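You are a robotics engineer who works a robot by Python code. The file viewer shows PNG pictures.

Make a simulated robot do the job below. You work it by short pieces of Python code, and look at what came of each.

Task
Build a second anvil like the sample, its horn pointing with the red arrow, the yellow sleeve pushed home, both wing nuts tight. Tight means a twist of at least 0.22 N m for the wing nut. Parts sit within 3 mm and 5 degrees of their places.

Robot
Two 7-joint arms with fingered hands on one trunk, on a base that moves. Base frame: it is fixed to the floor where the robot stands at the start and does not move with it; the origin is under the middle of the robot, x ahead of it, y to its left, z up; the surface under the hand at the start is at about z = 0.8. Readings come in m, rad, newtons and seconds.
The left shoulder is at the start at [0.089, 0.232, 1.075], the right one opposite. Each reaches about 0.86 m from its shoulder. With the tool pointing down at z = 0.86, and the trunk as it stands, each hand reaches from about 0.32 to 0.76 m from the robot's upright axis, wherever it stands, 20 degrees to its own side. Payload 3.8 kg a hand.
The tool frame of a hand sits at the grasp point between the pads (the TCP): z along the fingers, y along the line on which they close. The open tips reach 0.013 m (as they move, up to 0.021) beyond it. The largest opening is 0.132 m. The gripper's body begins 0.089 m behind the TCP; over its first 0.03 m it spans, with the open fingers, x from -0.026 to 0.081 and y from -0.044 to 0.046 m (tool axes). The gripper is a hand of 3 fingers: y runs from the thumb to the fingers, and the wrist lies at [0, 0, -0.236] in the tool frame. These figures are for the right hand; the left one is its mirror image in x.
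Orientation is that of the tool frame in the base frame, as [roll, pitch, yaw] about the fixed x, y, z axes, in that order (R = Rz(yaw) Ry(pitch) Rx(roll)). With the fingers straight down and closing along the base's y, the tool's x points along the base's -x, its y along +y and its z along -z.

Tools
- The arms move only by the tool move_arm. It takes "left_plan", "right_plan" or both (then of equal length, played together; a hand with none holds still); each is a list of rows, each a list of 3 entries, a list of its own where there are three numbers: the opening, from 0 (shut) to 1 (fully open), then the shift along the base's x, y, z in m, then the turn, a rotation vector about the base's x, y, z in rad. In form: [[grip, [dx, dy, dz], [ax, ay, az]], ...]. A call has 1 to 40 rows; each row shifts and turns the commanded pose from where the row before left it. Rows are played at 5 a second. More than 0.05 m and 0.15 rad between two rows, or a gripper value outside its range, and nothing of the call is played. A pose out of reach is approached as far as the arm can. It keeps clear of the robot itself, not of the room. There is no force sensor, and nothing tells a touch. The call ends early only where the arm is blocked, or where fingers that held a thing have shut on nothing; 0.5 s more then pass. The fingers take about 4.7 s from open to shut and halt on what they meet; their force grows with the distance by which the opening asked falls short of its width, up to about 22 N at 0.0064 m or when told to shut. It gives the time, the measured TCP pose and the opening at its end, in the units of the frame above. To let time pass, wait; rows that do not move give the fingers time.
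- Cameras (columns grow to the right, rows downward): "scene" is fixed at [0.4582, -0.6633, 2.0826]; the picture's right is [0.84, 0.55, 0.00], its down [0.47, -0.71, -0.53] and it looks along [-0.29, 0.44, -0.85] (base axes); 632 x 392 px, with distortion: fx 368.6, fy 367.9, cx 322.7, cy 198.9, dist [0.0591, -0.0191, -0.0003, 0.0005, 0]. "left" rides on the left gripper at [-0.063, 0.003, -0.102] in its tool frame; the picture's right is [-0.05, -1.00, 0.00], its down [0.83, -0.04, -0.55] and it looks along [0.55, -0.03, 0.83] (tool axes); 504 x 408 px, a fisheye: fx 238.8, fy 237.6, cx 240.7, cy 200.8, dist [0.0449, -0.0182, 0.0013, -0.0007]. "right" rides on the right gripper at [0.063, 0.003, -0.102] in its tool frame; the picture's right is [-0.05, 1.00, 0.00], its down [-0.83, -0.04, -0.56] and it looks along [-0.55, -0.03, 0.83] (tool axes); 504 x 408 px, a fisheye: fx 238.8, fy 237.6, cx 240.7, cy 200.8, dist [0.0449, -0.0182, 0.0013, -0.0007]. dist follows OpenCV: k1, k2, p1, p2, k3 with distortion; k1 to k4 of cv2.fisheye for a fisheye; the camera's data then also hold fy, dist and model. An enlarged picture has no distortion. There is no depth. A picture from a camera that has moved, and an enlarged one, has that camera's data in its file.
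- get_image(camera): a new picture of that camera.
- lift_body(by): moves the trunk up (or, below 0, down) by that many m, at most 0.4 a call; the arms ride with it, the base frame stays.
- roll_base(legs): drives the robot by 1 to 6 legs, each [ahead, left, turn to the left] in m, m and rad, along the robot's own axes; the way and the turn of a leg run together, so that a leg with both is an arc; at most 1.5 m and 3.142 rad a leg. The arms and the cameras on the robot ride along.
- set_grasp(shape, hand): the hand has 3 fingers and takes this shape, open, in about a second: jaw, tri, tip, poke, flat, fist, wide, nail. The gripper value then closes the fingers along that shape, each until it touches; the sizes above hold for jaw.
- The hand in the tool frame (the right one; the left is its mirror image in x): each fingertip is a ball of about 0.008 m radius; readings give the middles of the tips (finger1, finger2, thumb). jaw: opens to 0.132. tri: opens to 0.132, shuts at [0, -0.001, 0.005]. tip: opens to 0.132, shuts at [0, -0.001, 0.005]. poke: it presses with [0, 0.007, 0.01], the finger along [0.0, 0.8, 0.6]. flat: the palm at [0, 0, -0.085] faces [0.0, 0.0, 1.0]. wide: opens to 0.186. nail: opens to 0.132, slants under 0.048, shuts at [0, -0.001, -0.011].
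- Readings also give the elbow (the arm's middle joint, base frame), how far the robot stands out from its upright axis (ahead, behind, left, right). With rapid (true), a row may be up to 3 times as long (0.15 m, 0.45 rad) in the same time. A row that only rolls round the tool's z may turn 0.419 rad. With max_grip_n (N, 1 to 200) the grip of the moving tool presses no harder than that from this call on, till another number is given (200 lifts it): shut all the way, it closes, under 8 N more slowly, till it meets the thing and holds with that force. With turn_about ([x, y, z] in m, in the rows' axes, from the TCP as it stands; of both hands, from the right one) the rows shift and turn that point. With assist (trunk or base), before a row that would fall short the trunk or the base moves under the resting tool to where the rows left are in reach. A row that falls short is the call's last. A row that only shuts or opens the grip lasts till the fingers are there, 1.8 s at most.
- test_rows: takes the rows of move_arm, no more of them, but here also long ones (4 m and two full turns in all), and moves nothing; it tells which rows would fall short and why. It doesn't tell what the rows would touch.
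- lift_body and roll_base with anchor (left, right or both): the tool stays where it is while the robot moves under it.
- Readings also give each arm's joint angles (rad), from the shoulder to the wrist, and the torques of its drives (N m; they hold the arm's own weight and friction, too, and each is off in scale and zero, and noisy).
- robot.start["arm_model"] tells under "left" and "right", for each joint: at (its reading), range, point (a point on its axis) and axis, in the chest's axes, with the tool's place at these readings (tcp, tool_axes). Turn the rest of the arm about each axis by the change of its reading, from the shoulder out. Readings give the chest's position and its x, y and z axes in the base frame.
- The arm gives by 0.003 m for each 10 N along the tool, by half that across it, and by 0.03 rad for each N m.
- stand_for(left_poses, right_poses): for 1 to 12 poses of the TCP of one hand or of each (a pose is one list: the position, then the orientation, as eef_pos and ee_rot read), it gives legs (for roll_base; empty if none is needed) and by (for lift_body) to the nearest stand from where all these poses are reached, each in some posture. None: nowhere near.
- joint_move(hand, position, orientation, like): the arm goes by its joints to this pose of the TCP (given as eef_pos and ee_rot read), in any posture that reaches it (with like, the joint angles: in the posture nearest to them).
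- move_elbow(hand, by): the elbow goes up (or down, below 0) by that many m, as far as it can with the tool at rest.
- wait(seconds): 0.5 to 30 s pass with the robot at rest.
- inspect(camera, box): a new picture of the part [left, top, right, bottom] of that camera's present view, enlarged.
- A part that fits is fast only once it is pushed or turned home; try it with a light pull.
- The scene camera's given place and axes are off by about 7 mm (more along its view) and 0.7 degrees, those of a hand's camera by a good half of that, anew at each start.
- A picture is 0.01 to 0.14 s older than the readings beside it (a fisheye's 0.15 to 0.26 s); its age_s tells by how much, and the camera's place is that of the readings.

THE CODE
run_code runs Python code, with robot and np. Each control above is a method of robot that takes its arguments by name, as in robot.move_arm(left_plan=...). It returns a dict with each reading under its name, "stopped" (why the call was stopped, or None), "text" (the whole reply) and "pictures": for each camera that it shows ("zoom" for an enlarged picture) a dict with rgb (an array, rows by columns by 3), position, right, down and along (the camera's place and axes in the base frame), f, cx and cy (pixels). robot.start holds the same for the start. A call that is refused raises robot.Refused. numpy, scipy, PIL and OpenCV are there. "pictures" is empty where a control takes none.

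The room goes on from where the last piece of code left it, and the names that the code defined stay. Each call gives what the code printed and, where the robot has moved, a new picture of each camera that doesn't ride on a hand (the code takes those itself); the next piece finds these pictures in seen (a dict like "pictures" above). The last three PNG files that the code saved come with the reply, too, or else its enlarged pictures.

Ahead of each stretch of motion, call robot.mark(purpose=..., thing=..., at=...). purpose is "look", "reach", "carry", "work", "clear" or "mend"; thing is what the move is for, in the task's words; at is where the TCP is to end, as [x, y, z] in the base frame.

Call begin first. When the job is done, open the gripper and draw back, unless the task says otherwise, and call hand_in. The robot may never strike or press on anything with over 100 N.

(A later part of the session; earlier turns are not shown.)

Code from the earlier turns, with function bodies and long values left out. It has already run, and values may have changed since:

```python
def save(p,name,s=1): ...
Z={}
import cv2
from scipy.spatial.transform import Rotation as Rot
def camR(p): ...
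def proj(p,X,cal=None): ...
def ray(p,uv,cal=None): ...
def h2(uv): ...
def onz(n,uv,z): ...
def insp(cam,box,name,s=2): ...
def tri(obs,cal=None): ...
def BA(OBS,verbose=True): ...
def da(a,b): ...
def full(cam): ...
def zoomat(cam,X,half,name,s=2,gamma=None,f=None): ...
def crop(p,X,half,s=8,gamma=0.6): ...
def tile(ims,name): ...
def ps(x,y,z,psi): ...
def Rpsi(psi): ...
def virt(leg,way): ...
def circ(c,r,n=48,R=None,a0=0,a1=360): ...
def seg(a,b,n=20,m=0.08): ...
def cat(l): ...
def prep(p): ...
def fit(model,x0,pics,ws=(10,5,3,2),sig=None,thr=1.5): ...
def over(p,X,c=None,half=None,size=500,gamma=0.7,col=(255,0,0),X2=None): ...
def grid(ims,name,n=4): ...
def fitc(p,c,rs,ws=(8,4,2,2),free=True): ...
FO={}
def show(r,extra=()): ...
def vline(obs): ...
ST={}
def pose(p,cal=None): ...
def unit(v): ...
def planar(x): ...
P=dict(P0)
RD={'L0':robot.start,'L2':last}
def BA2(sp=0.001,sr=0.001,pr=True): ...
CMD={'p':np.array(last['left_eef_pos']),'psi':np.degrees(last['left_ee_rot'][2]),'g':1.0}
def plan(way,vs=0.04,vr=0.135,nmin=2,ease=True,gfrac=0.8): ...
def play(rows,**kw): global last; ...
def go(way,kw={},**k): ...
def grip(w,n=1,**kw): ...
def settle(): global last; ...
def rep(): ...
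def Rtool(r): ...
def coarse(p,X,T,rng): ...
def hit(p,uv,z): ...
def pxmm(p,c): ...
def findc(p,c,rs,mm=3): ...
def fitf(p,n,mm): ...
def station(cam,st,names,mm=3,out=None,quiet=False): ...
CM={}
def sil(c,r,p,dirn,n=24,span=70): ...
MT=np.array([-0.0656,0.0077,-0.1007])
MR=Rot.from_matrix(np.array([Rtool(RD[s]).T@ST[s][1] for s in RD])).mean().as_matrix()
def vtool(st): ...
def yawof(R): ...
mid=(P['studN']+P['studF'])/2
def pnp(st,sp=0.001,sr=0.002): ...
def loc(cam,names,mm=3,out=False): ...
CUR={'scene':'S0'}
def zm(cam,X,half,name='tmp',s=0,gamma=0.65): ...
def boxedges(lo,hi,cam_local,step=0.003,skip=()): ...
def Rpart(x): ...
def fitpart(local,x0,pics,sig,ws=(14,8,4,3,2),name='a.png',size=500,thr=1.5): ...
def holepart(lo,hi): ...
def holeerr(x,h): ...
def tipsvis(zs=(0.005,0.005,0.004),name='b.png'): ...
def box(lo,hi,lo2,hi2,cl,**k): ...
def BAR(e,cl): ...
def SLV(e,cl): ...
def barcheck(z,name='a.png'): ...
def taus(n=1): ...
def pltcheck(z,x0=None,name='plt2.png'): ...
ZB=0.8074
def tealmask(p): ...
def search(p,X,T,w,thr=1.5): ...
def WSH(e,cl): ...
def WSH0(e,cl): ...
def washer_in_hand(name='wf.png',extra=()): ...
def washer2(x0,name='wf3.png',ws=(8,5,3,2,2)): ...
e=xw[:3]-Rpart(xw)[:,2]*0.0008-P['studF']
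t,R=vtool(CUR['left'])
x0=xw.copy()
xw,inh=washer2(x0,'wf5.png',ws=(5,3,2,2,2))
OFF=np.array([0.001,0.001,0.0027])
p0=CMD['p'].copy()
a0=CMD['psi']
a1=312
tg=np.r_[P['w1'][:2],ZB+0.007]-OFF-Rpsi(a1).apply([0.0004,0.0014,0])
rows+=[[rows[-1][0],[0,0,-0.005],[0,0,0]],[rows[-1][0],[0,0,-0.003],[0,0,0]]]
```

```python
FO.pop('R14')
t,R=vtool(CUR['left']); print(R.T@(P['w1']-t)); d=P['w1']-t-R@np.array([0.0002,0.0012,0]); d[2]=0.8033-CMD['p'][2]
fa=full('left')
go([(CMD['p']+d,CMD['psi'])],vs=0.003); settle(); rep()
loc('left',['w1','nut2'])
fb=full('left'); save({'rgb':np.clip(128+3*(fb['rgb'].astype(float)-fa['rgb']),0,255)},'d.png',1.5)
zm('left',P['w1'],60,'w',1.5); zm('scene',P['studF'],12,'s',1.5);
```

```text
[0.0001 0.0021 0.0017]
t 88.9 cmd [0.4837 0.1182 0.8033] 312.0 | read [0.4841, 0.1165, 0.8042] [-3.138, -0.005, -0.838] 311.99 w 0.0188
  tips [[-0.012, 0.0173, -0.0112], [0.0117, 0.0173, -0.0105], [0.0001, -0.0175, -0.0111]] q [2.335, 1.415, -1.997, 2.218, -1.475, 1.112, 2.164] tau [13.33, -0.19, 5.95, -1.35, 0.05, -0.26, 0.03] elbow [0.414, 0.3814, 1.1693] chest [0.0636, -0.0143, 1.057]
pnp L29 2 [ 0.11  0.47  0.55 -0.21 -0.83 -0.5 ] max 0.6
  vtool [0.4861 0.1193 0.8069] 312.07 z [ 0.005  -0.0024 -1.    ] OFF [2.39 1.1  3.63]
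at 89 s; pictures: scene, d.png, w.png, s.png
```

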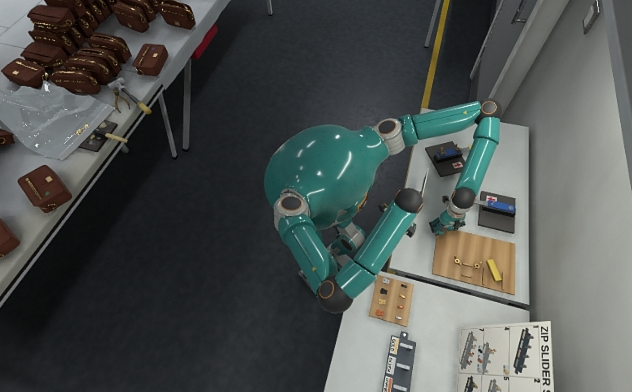

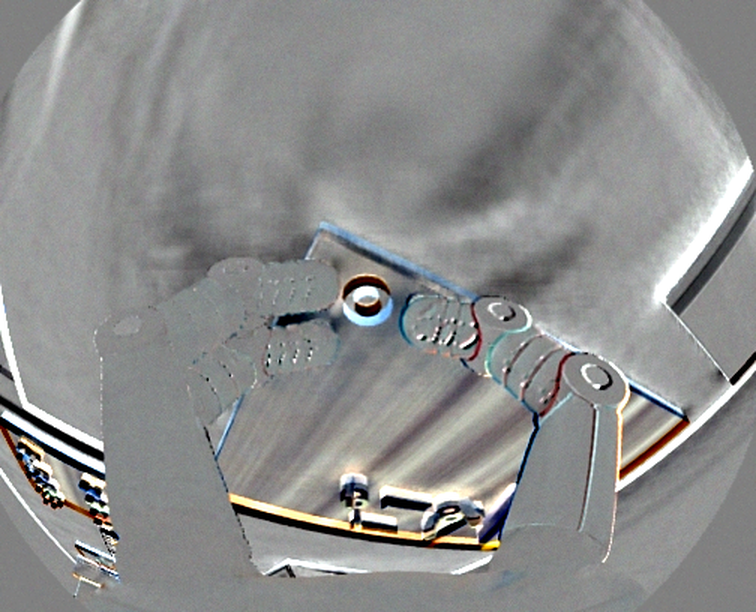

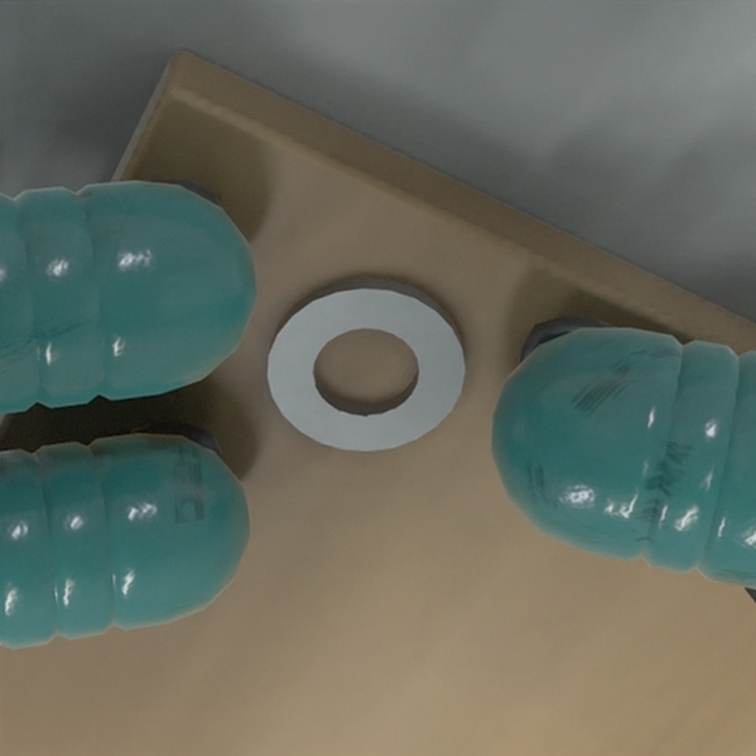

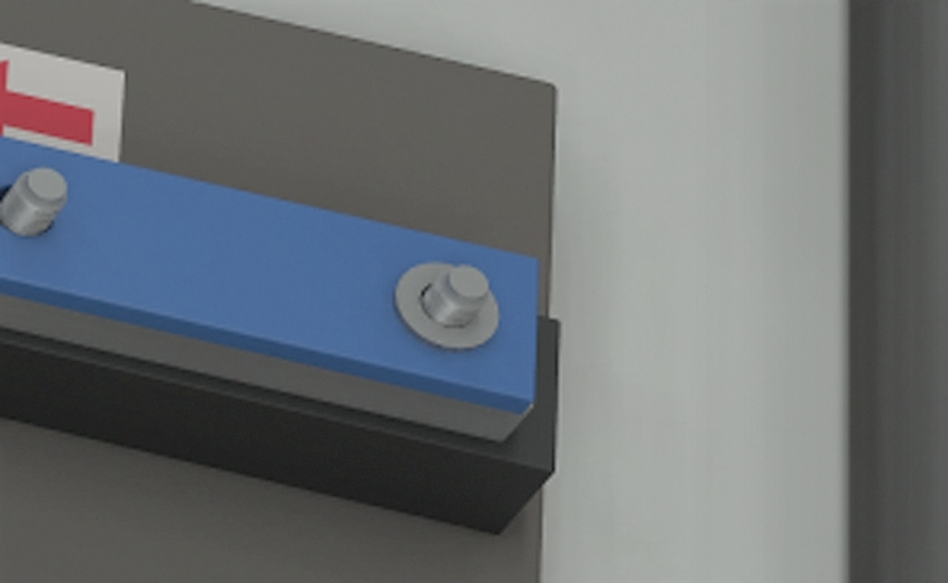

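```python
play([[CMD['g'],[-0.0003,0.0003,-0.0004],[0,0,0]],[0,[0,0,0],[0,0,0]]],max_grip_n=5); rep()
robot.mark(purpose='carry',thing='second washer',at=[*P['studN'][:2].tolist(),0.852])
play([[0,[0,0,0.004],[0,0,0]],[0,[0,0,0.008],[0,0,0]],[0,[0,0,0.004],[0,0,0]]]); settle(); rep()
loc('left',['nut1','nut2'])
t,R=vtool(CUR['left']); zm('left',t+[0,0,0.004],60,'w',1.5)
xw,inh=washer_in_hand('wg.png')
```

```text
t 90.6 cmd [0.4834 0.1185 0.8029] 312.0 | read [0.4829, 0.1177, 0.8058] [-3.138, -0.005, -0.838] 311.99 w 0.003
  tips [[-0.0129, 0.0089, -0.01], [0.0122, 0.0081, -0.0107], [0.0002, -0.0133, -0.0106]] q [2.335, 1.415, -1.997, 2.22, -1.477, 1.114, 2.166] tau [11.59, -0.01, 5.22, -0.94, 0.1, -0.02, 0.06] elbow [0.414, 0.3814, 1.1693] chest [0.0636, -0.0145, 1.057]
t 92.2 cmd [0.4834 0.1185 0.8189] 312.0 | read [0.4837, 0.1185, 0.818] [-3.139, -0.003, -0.838] 311.99 w 0.0025
  tips [[-0.0129, 0.0089, -0.01], [0.0122, 0.0081, -0.0107], [0.0002, -0.0133, -0.0106]] q [2.358, 1.431, -1.979, 2.224, -1.443, 1.143, 2.154] tau [14.53, -0.61, 6.92, -1.8, 0.02, -0.09, 0.01] elbow [0.4139, 0.3849, 1.1704] chest [0.0638, -0.0144, 1.057]
pnp L30 2 [ 0.47  0.04  0.88 -0.6  -0.14  0.66] max 0.9
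  vtool [0.4854 0.1195 0.8201] 312.08 z [ 0.0045 -0.0013 -1.    ] OFF [2.   0.99 1.18]
fit [0.4842 0.1183 0.8245] rpy [-1.94  2.31  0.  ] extra [] (0.75, 62, 94)
in hand [ 0.0602  1.6394 -4.38  ]
at 92 s; pictures: scene, w.png, wg.png
```

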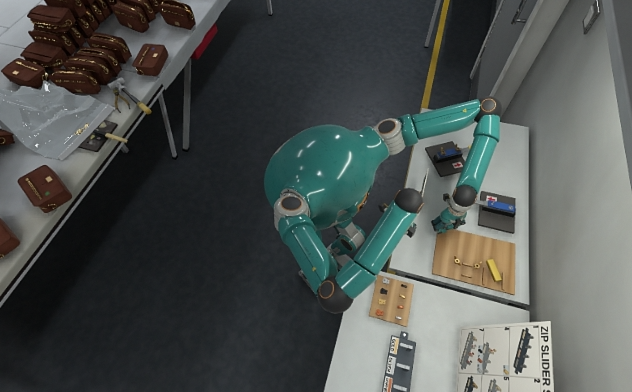

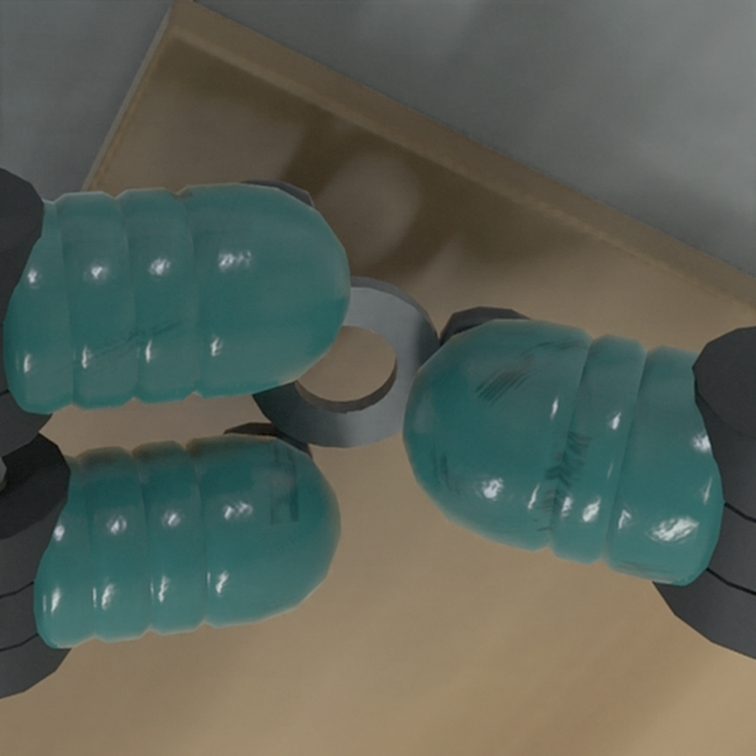

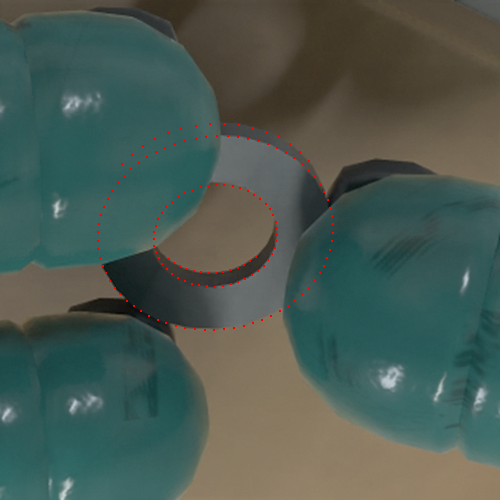

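```python
OFF=np.array([0.0008,0.0006,0.0025]); a0=CMD['psi']; a1=325; p0=CMD['p'].copy()
tg=P['studN']+[0,0,0.0016+0.004]-OFF-Rpsi(a1).apply(inh)
rows=plan([(p0+[0.004,0.01,0.025],a0),([0.535,0.20,0.88],a0+7),(tg+[-0.008,-0.016,0.012],a1),(tg+[0,0,0.003],a1)],vs=0.022)
rows+=[[0,[0,0,-0.0015],[0,0,0]]]*2
play(rows); settle(); rep()
def wcheck(stud,name,ws=(4,3,2,2)):
    global xw,inh
    loc('left',['studF','ar1','ar2','ar3','ar4','nut1'],out='l'); loc('right',['ar1','studF','studN'],mm=1.5,out='r')
    t,R=vtool(CUR['left']); x0=xw.copy(); x0[:3]=t+R@inh
    xw,inh=washer2(x0,name,ws=ws); e=xw[:3]-Rpart(xw)[:,2]*0.0008-P[stud]; print('err',e*1e3); return e
e=wcheck('studN','wg2.png')
```

```text
t 95.9 cmd [0.5899 0.2963 0.8627] 325.0 | read [0.5916, 0.2971, 0.8635] [3.141, -0.001, -0.614] 324.82 w 0.0023
  tips [[-0.0129, 0.0089, -0.01], [0.0122, 0.0081, -0.0107], [0.0002, -0.0133, -0.0106]] q [2.332, 1.74, -1.96, 1.777, -1.314, 1.344, 1.63] tau [12.53, -2.24, 8.05, -2.21, 0.03, -0.08, 0.02] elbow [0.3438, 0.4509, 1.1573] chest [0.064, -0.0127, 1.0588]
L31 studF [0.64 0.51] dr 0.01 (0.08, 31, 32) BAD
pnp L31 5 [-1.5  -0.32  0.78 -0.87  0.43  0.7 ] max 1.5
  vtool [0.5921 0.2979 0.8645] 324.94 z [-0.0011 -0.0009 -1.    ] OFF [2.22 1.58 1.81]
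pnp R15 3 [ 0.67 -0.83 -0.4   0.49 -0.65  0.44] max 1.2
fit [0.5914 0.2965 0.8686] rpy [-2.74  1.73  0.  ] extra [] (0.42, 109, 146)
in hand [ 0.1917  1.6152 -4.1105]
err [1.5184 0.8883 3.8468]
at 96 s; pictures: scene, l.png, r.png, wg2.png
```

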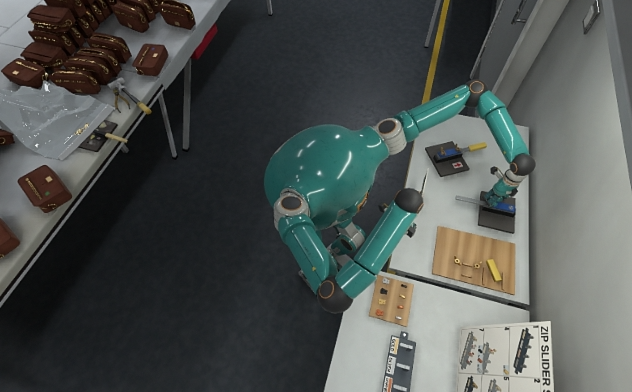

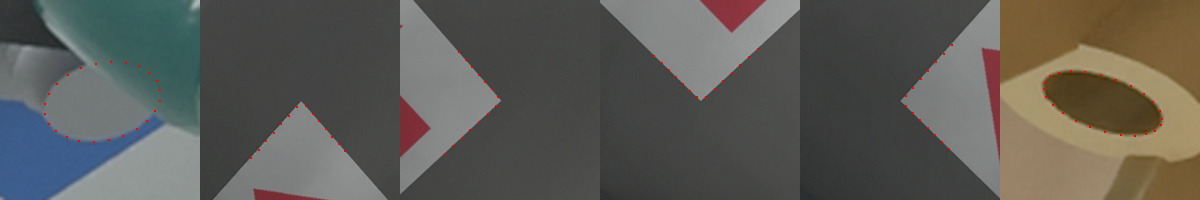

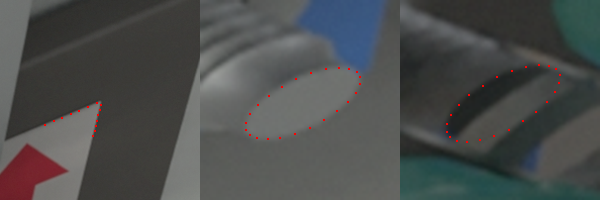

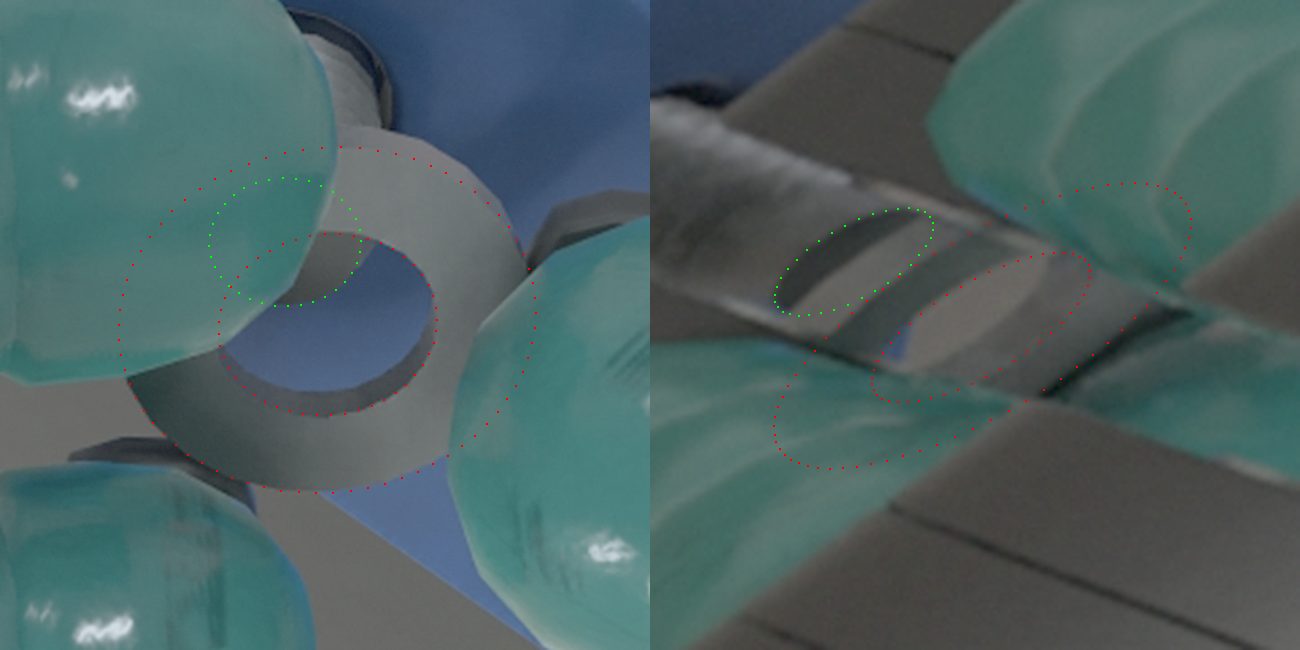

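```python
go([(CMD['p']-[e[0],e[1],0.002],CMD['psi'])],vs=0.002,ease=False); settle(); rep()
e=wcheck('studN','wg3.png')
```

```text
t 97.1 cmd [0.5884 0.2954 0.8607] 325.0 | read [0.5893, 0.2954, 0.8607] [3.141, -0.001, -0.614] 324.82 w 0.0023
  tips [[-0.0129, 0.0089, -0.01], [0.0122, 0.0081, -0.0107], [0.0002, -0.0133, -0.0106]] q [2.328, 1.742, -1.962, 1.785, -1.318, 1.339, 1.637] tau [12.37, -2.15, 8.02, -2.33, 0.03, -0.07, 0.01] elbow [0.3443, 0.4573, 1.1582] chest [0.064, -0.0127, 1.0588]
L32 studF [-1.29  0.64] dr 0.33 (0.25, 23, 31) BAD
pnp L32 5 [ 0.26  0.05  0.96 -0.36 -0.54 -1.2 ] max 1.0
  vtool [0.5905 0.2967 0.8625] 324.95 z [-0.0001 -0.0004 -1.    ] OFF [2.11 1.29 1.84]
R16 studN [-0.73  0.69] dr -0.04 (0.33, 31, 38) BAD
pnp R16 2 [ 0.23 -0.18 -0.01 -0.49 -0.62 -0.44] max 0.3
fit [0.5898 0.2952 0.8666] rpy [-2.76  1.86  0.  ] extra [] (0.42, 113, 146)
in hand [ 0.2839  1.5961 -4.0911]
err [-0.0256 -0.3323  1.8526]
at 97 s; pictures: scene, l.png, r.png, wg3.png
```

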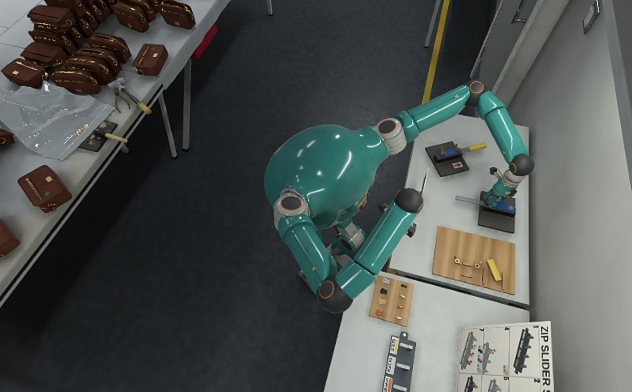

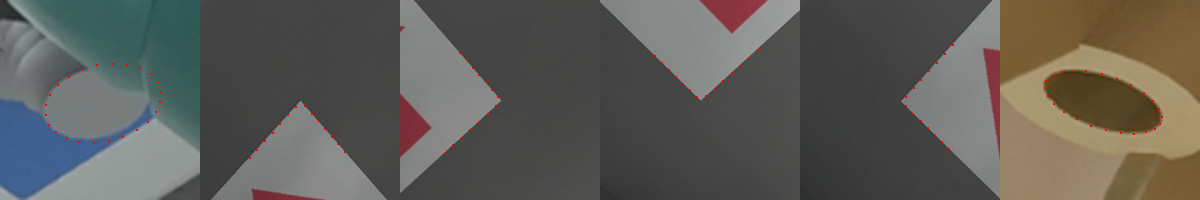

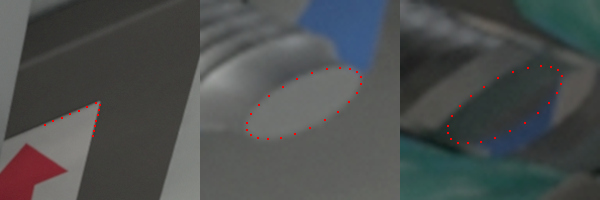

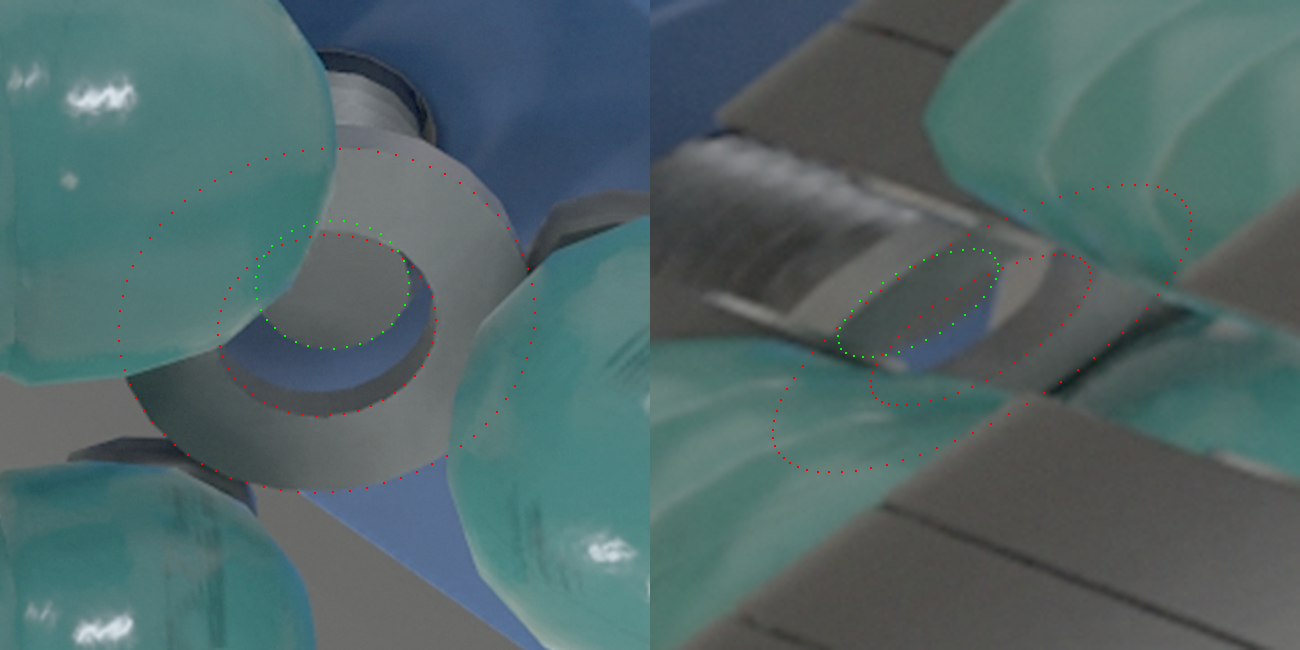

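```python
go([(CMD['p']-[e[0],e[1]*0.8,0.003],CMD['psi'])],vs=0.0015,ease=False); settle()
e=wcheck('studN','wg4.png')
assert np.hypot(*e[:2])<0.001 and e[2]<-0.0005
p0=CMD['p']-[e[0]*0.8,e[1]*0.8,0]
go([(p0-[0,0,0.0004],CMD['psi']),(p0-[0,0,0.0072+e[2]],CMD['psi'])],vs=0.0013); settle(); rep()
e=wcheck('studN','wg5.png')
```

```text
pnp L33 6 [-0.28 -0.79  1.1   0.03  0.08 -0.66] max 1.1
  vtool [0.5903 0.2966 0.8601] 324.95 z [ 0.0001 -0.0011 -1.    ] OFF [1.85 0.9  2.41]
pnp R17 3 [ 1.01 -0.63 -0.13 -0.07 -0.22  0.76] max 1.0
fit [0.5896 0.2952 0.8643] rpy [-3.37  1.98  0.  ] extra [] (0.58, 104, 143)
in hand [ 0.1872  1.5223 -4.2333]
err [-0.299  -0.3384 -0.4367]
Traceback (most recent call last):
  File "code66", line 4, in <module>
    assert np.hypot(*e[:2])<0.001 and e[2]<-0.0005
           ^^^^^^^^^^^^^^^^^^^^^^^^^^^^^^^^^^^^^^^
AssertionError
at 98 s; pictures: scene, l.png, r.png, wg4.png
```

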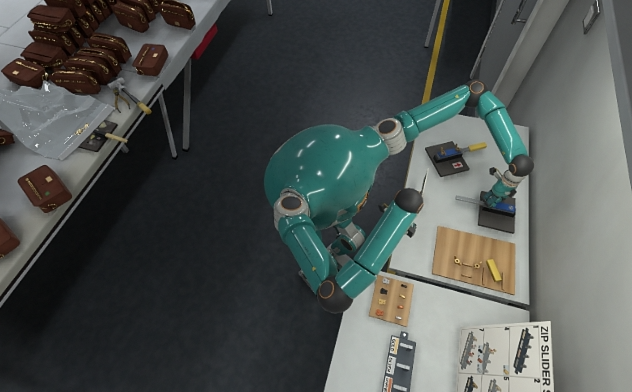

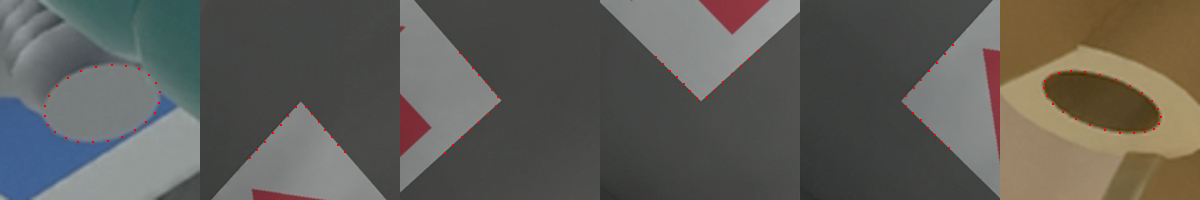

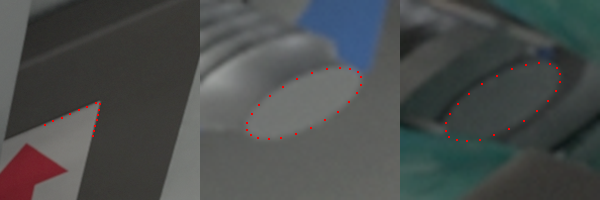

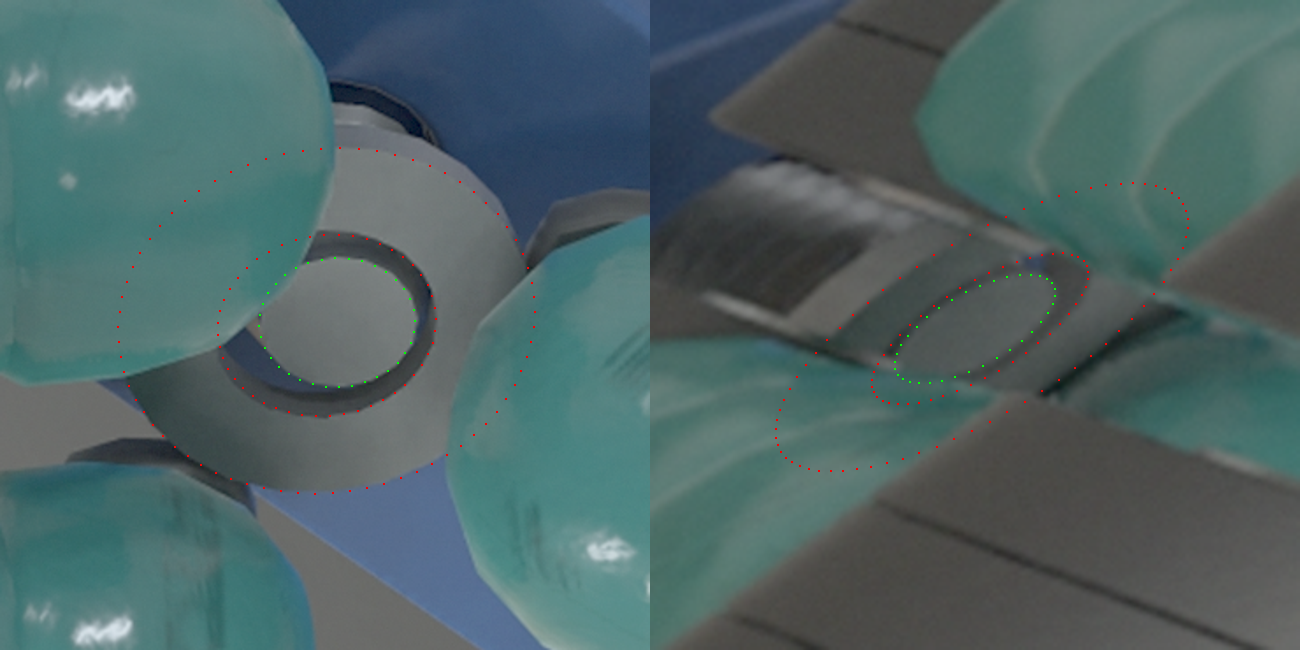

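```python
p0=CMD['p']-[e[0],e[1],0]
go([(p0-[0,0,0.0006],CMD['psi']),(p0-[0,0,0.0068],CMD['psi'])],vs=0.0013); settle(); rep()
e=wcheck('studN','wg5.png')
```

```text
t 100.4 cmd [0.5887 0.296  0.8509] 325.0 | read [0.5894, 0.2951, 0.8505] [3.141, -0.001, -0.614] 324.82 w 0.0024
  tips [[-0.0129, 0.0089, -0.01], [0.0122, 0.0081, -0.0107], [0.0002, -0.0133, -0.0106]] q [2.307, 1.738, -1.965, 1.791, -1.325, 1.312, 1.639] tau [12.06, -1.5, 7.82, -2.13, 0.07, -0.1, 0.02] elbow [0.3477, 0.4553, 1.1591] chest [0.0639, -0.0127, 1.0588]
pnp L34 6 [-0.63 -0.58  0.1  -1.27  0.65 -1.32] max 0.8
  vtool [0.5901 0.2969 0.8529] 324.95 z [-0.0007 -0.0003 -1.    ] OFF [1.33 0.86 2.03]
R18 studN [-0.79  0.28] dr -0.14 (0.12, 17, 21) BAD
pnp R18 2 [ 0.25 -0.2   0.   -0.48 -0.64 -0.49] max 0.3
fit [0.589  0.2955 0.8572] rpy [-2.34  1.48  0.  ] extra [] (0.63, 80, 123)
in hand [-0.0214  1.7632 -4.3207]
err [-0.8216 -0.1043 -7.5245]
at 100 s; pictures: scene, l.png, r.png, wg5.png
```

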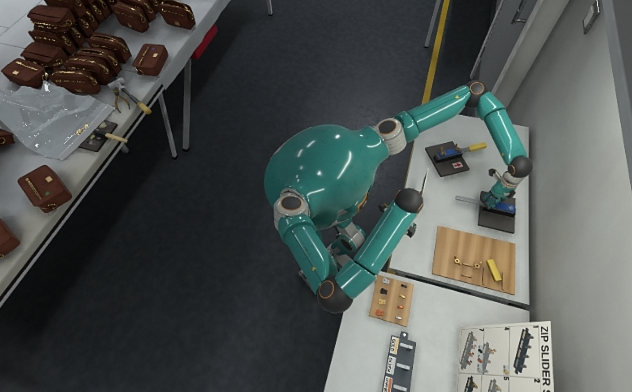

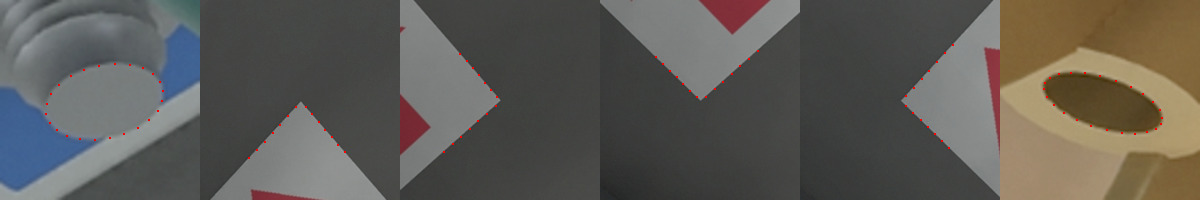

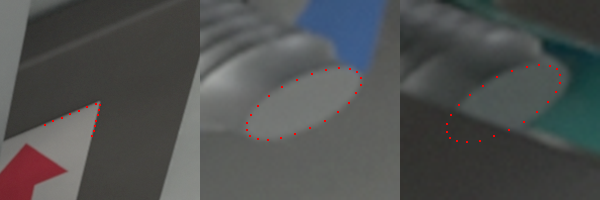

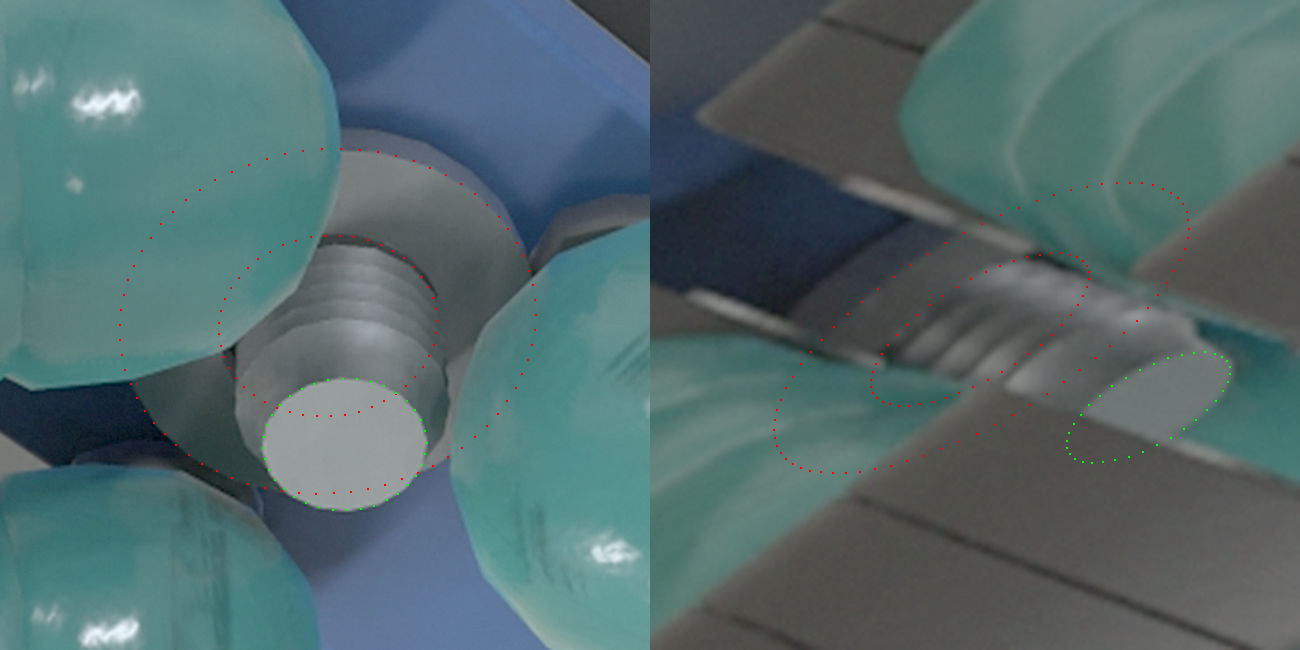

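```python
names=['L3_nut2','L8_nut2','L13_nut2','L22_nut1','L22_nut2','L9_nut1']
grid([over(Z[n],None,size=504) for n in names],'nuts.png',3)
for nm,pts in dict(r1=[(668,524),(795,553),(792,572),(666,541)],r2=[(657,666),(785,696),(782,713),(655,683)],r3=[(930,584),(959,590)]).items():
    print(nm,[onz('S_p1',u,0.8165)[:2].round(4).tolist() for u in pts])
for nm,pts in dict(r3=[(533,429),(560,434),(549,634),(523,628)],r4=[(761,484),(788,490),(781,694),(756,688)]).items():
    print(nm,[onz('S_p2',u,0.8165)[:2].round(4).tolist() for u in pts])
```

```text
r1 [[0.5914, 0.0297], [0.6241, 0.0407], [0.6255, 0.0349], [0.5928, 0.0246]]
r2 [[0.6046, -0.011], [0.6371, -0.0002], [0.6382, -0.0052], [0.606, -0.0159]]
r3 [[0.6587, 0.0522], [0.6661, 0.0548]]
r3 [[0.6587, 0.0525], [0.6659, 0.0553], [0.6847, -0.0046], [0.6778, -0.0069]]
r4 [[0.7204, 0.0721], [0.7276, 0.0746], [0.7461, 0.0142], [0.7396, 0.0121]]
at 100 s; pictures: nuts.png
```

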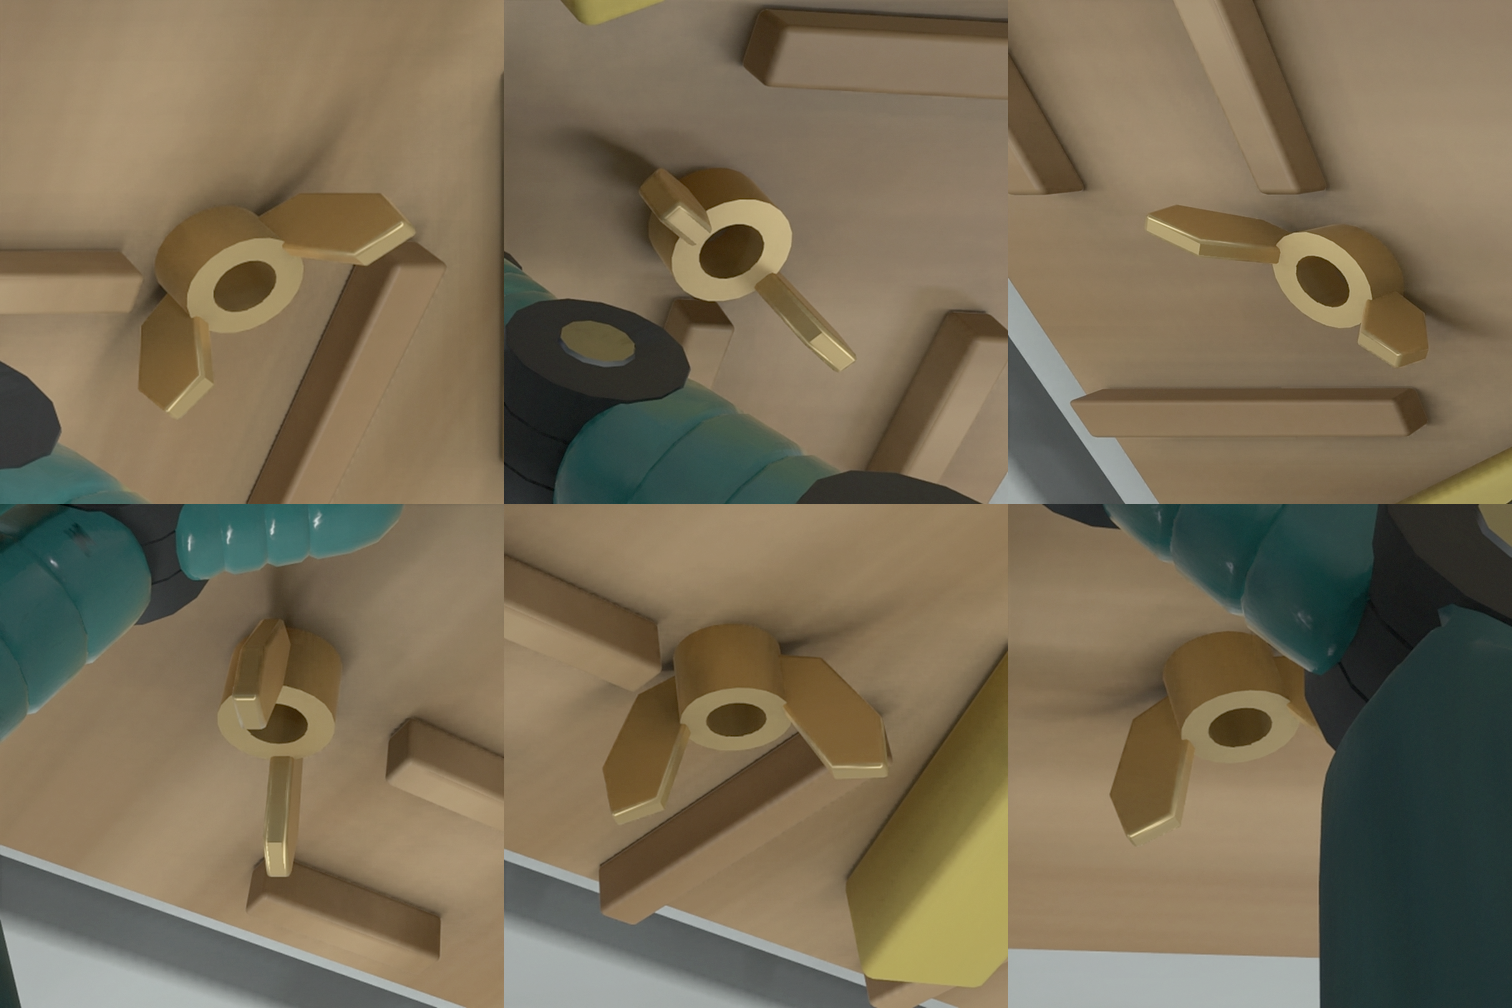

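```python
a=hit(Z['L8_nut2'],(674-504,208),0.8313); b=hit(Z['L8_nut2'],(847-504,365),0.8313); y2=np.arctan2(*(a-b)[1::-1]); print(np.degrees(y2),np.linalg.norm(a-b),(a+b)/2,P['nut2'])
wx=np.array([np.cos(y2),np.sin(y2),0]); wy=np.array([-wx[1],wx[0],0])
for uv in [(781,657),(820,657),(880,720),(884,765),(832,765),(785,708),(676,678),(637,699),(602,772),(610,815),(658,797),(680,722)]:
    t,d=ray(Z['L22_nut2'],np.array(uv)-504); s=((P['nut2']+wy*0.0015-t)@wy)/(d@wy); X=t+s*d-P['nut2']; print(np.round([X@wx*1e3,X[2]*1e3],1))
ND=np.array([.0078,.0083,.0016, .0128,-.0062,.0195,.0042,.0185,.0108,.0128,.0103,.0072])
def NUT(e,cl):
    rt,rb,th,r1,z1,r2,z2,r3,z3,r4,z4,r5=ND+(e if len(e) else 0)
    az=np.degrees(np.arctan2(cl[1],cl[0])); sy=np.sign(cl[1])
    o=[circ([0,0,0],.0042,40),circ([0,0,0],rt,22,None,20,160),circ([0,0,0],rt,22,None,200,340),circ([0,0,-.0103],rb,10,None,90*sy-40,90*sy+40)]
    for s in (1,-1):
        pt=lambda r,z,k:[s*r,k*sy*th,z]
        o+=[seg(pt(r1,z1,1),pt(r2,z2,1),12),seg(pt(r2,z2,1),pt(r3,z3,1),8),seg(pt(r3,z3,-1),pt(r4,z4,-1),8),seg(pt(r4,z4,-1),pt(r5,0,-1),12),seg(pt(r3,z3,1),pt(r3,z3,-1),4,0.2)]
    return cat(o)
pics=[Z[n] for n in ['L3_nut2','L8_nut2','L13_nut2','L22_nut2','R0_nut2','L2_nut2']]
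xn=fitpart(NUT,[*P['nut2'],0,0,y2]+[0]*12,pics,[.001]*3+[1e-4,1e-4,.1]+[.001]*12,ws=(10,6,4,3,2),name='nuts.png')
```

```text
71.19186953525171 0.03712654697040026 [0.638  0.0439 0.8313] [0.6375 0.0436 0.8203]
[ 8.2 -7.1]
[13.7 -6. ]
[19.7  4.6]
[18.8 10.6]
[12.1  9.4]
[7.4 0.5]
[-7.7 -7. ]
[-13.8  -4.9]
[-19.7   4.8]
[-18.9  10.9]
[-12.    9.6]
[-7.8 -0.3]
fit [0.6375 0.0436 0.8203] rpy [-0.    0.   71.72] extra [ 0.17 -0.47 -0.41  0.91 -0.09  0.38 -0.34  0.25  0.04 -0.81 -0.36 -0.22] (0.34, 939, 1093)
at 100 s; pictures: nuts.png
```

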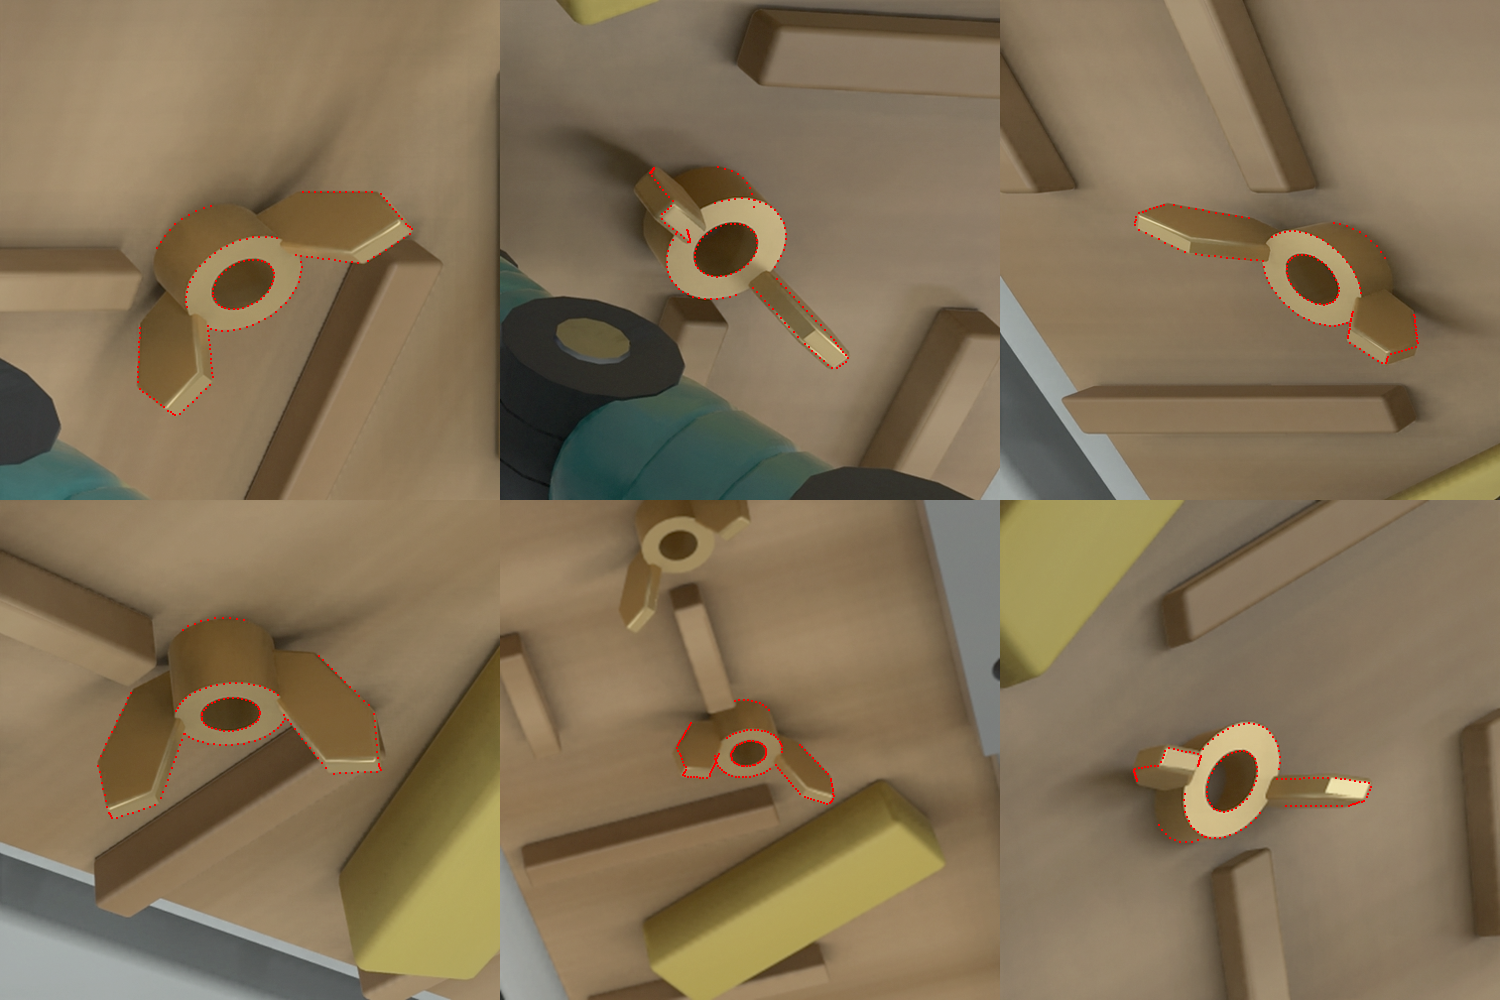

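```python
ND=ND+xn[6:]; ND[1]=0.008; Y2=np.degrees(xn[5])
pics=[Z[n] for n in ['L22_nut1','L9_nut1','R0_nut1','L2_nut1','L13_nut1','S0_nut1']]
a=onz('S_p1',(575,431),0.831); b=onz('S_p1',(640,543),0.831); y1=np.arctan2(*(a-b)[1::-1])
x1=fitpart(NUT,[*P['nut1'],0,0,y1],pics,[.001]*3+[1e-4,1e-4,.1],ws=(10,6,4,3,2),name='nuts1.png',size=400); Y1=np.degrees(x1[5])
def fray(p,uv):
    x=cv2.fisheye.undistortPoints(np.array([[uv]],float),np.array([[p['f'],0,p['cx']],[0,p['fy'],p['cy']],[0,0,1]]),np.array(p['dist'],float))[0,0]
    return MR@unit([x[0],x[1],1])
for nm,uv,xp_ in [('46 th dist',(666,411),-.0095),('46 th mid',(787,497),-.0105),('46 f dist',(290,344),-.0205),('46 f mid',(188,431),-.0215),('19 th dist',(616,406),-.0095),('19 th mid',(748,487),-.0105),('19 f dist',(347,342),-.0205),('19 f mid',(235,424),-.0215)]:
    d=fray(Z['L3_full'],h2(uv)); print(nm,((MT+d*(xp_-MT[0])/d[0])*1e3).round(1))
# roll axis in vtool coordinates: read TCP = vtool + R a + b
A=[];B=[]
for s in CM:
    if s in ST and s in FO and len(FO[s])>=3:
        t,R=vtool(s); A.append(np.c_[R[:2,:2],np.eye(2)]); B.append(np.c_[(np.array(RD[s]['left_eef_pos'])-t)[:2],(CM[s][0]-t)[:2]])
sol,res,_,_=np.linalg.lstsq(np.vstack(A),np.vstack(B),rcond=None); print(sol.T*1e3,np.sqrt(res/len(A)/2)*1e3)
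print('tilt vtool vs read',np.mean([Rot.from_matrix(Rtool(RD[s]).T@vtool(s)[1]).as_rotvec() for s in CM if s in ST and s in FO and len(FO[s])>=3],0))
```

```text
fit [0.572  0.0227 0.8203] rpy [  0.     0.   142.99] extra [] (0.33, 865, 1036)
46 th dist [ -9.5 -36.9 -16.6]
46 th mid [-10.5 -53.  -45.9]
46 f dist [-20.5  46.1 -13. ]
46 f mid [-21.5  52.8 -46.1]
19 th dist [ -9.5 -25.2 -15.4]
19 th mid [-10.5 -45.3 -42.8]
19 f dist [-20.5  33.6 -11.5]
19 f mid [-21.5  45.1 -43.4]
[[ 0.27    1.2127 -0.4655 -0.342 ]
 [-0.1161  1.1448 -0.4282 -0.0434]] [0.734  0.4694]
tilt vtool vs read [-0.0005 -0.0009 -0.001 ]
at 100 s; pictures: nuts1.png
```

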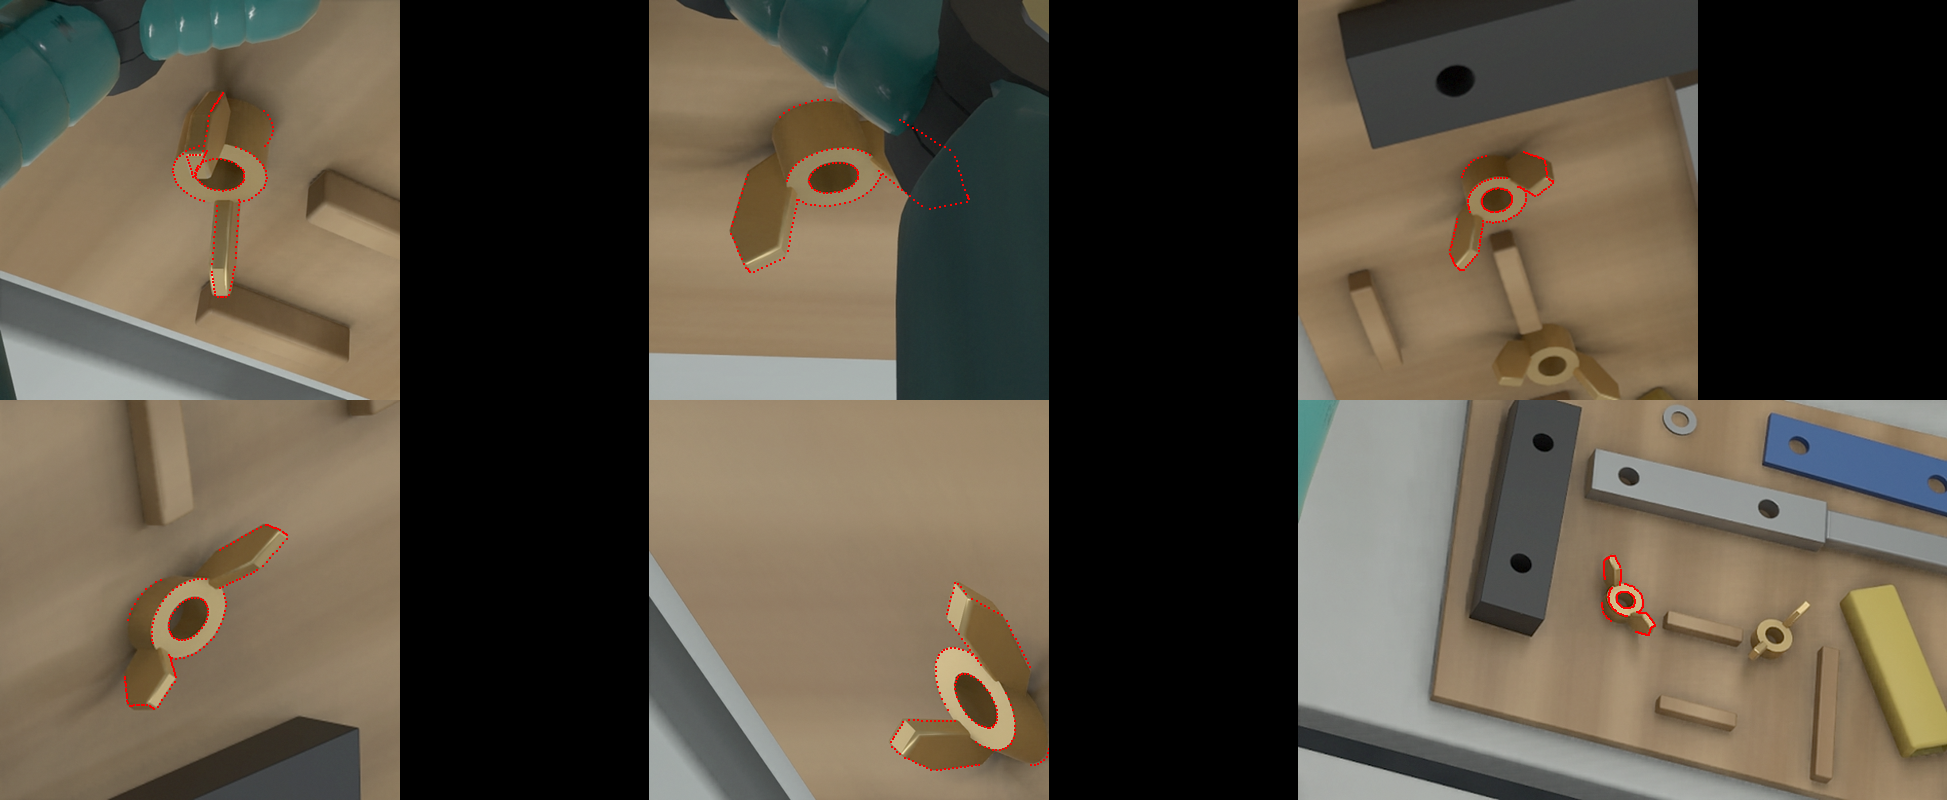

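```python
robot.mark(purpose='clear',thing='second washer',at=(CMD['p']+[0,0,0.025]).tolist())
grip(0.019)
OFF=np.array([0.001,0.001,0.0025]); p0=CMD['p'].copy(); a0=CMD['psi']; a1=Y1+180+0.15
robot.mark(purpose='reach',thing='first wing nut',at=[*P['nut1'][:2].tolist(),0.822])
go([(p0+[0,0,0.02],a0,0.028),(p0+[-0.002,-0.035,0.04],a0,0.045)],vs=0.02)
last=robot.set_grasp(shape='jaw',hand='left'); CMD['g']=1.0
NIN=np.array([0.0002,0.0025,0])
tg=np.r_[P['nut1'][:2],0.852]-OFF-Rpsi(a1).apply(NIN)
go([(tg+[0.001,0.025,0.016],a1,0.026),(tg,a1,0.021)],vs=0.0125,kw=dict(max_grip_n=10)); settle(); rep()
loc('left',['nut1','nut2'],out='l'); loc('right',['ar1','studF','studN'],mm=1.5)
zm('left',P['nut1'],75,'w',1.5); p=zm('right',mid,16,'r',2)
for s in ('studN','studF'):
    c=np.r_[P[s][:2],0.8564]; x=fitpart(lambda e,cl:circ([0,0,0],.008,72),[*c,0,0,0],[zm('right',c,10),zm('scene',c,10)],[.002]*3+[.1,.1,1e-4],ws=(5,3,2,2),name=None); print(s,(x[:3]-P[s])*1e3)
```

```text
t 109.0 cmd [0.5724 0.0238 0.8495] 323.14 | read [0.5728, 0.0225, 0.849] [3.142, -0.006, -0.647] 322.93 w 0.0206
  tips [[-0.0116, 0.0181, 0.0055], [0.0117, 0.0192, 0.0061], [-0.0002, -0.0197, 0.0043]] q [2.37, 1.093, -1.904, 1.747, -1.227, 1.204, 2.18] tau [20.3, 2.09, 7.54, -2.66, 0.02, -0.09, 0.02] elbow [0.4566, 0.2802, 1.1802] chest [0.0639, -0.0142, 1.0563]
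L35 nut2 [-1.49  3.19] dr 0.0 (0.0, 3, 3) BAD
pnp L35 1 [ 0.52  0.57  0.06  0.28 -0.28  0.19] max 0.6
  vtool [0.5745 0.0254 0.8513] 323.0 z [ 0.0035 -0.0029 -1.    ] OFF [2.15 1.6  1.78]
pnp R19 3 [ 0.7  -0.8   0.08 -0.09 -0.17  0.66] max 0.8
fit [0.5896 0.2958 0.8563] rpy [-0.13 -0.12  0.  ] extra [] (0.11, 69, 78)
studN [-0.2472  0.2279 -7.6499]
fit [0.6527 0.3139 0.8565] rpy [-0.21 -0.09  0.  ] extra [] (0.19, 137, 147)
studF [-0.234  -0.315  -7.3999]
at 109 s; pictures: scene, l.png, w.png, r.png
```

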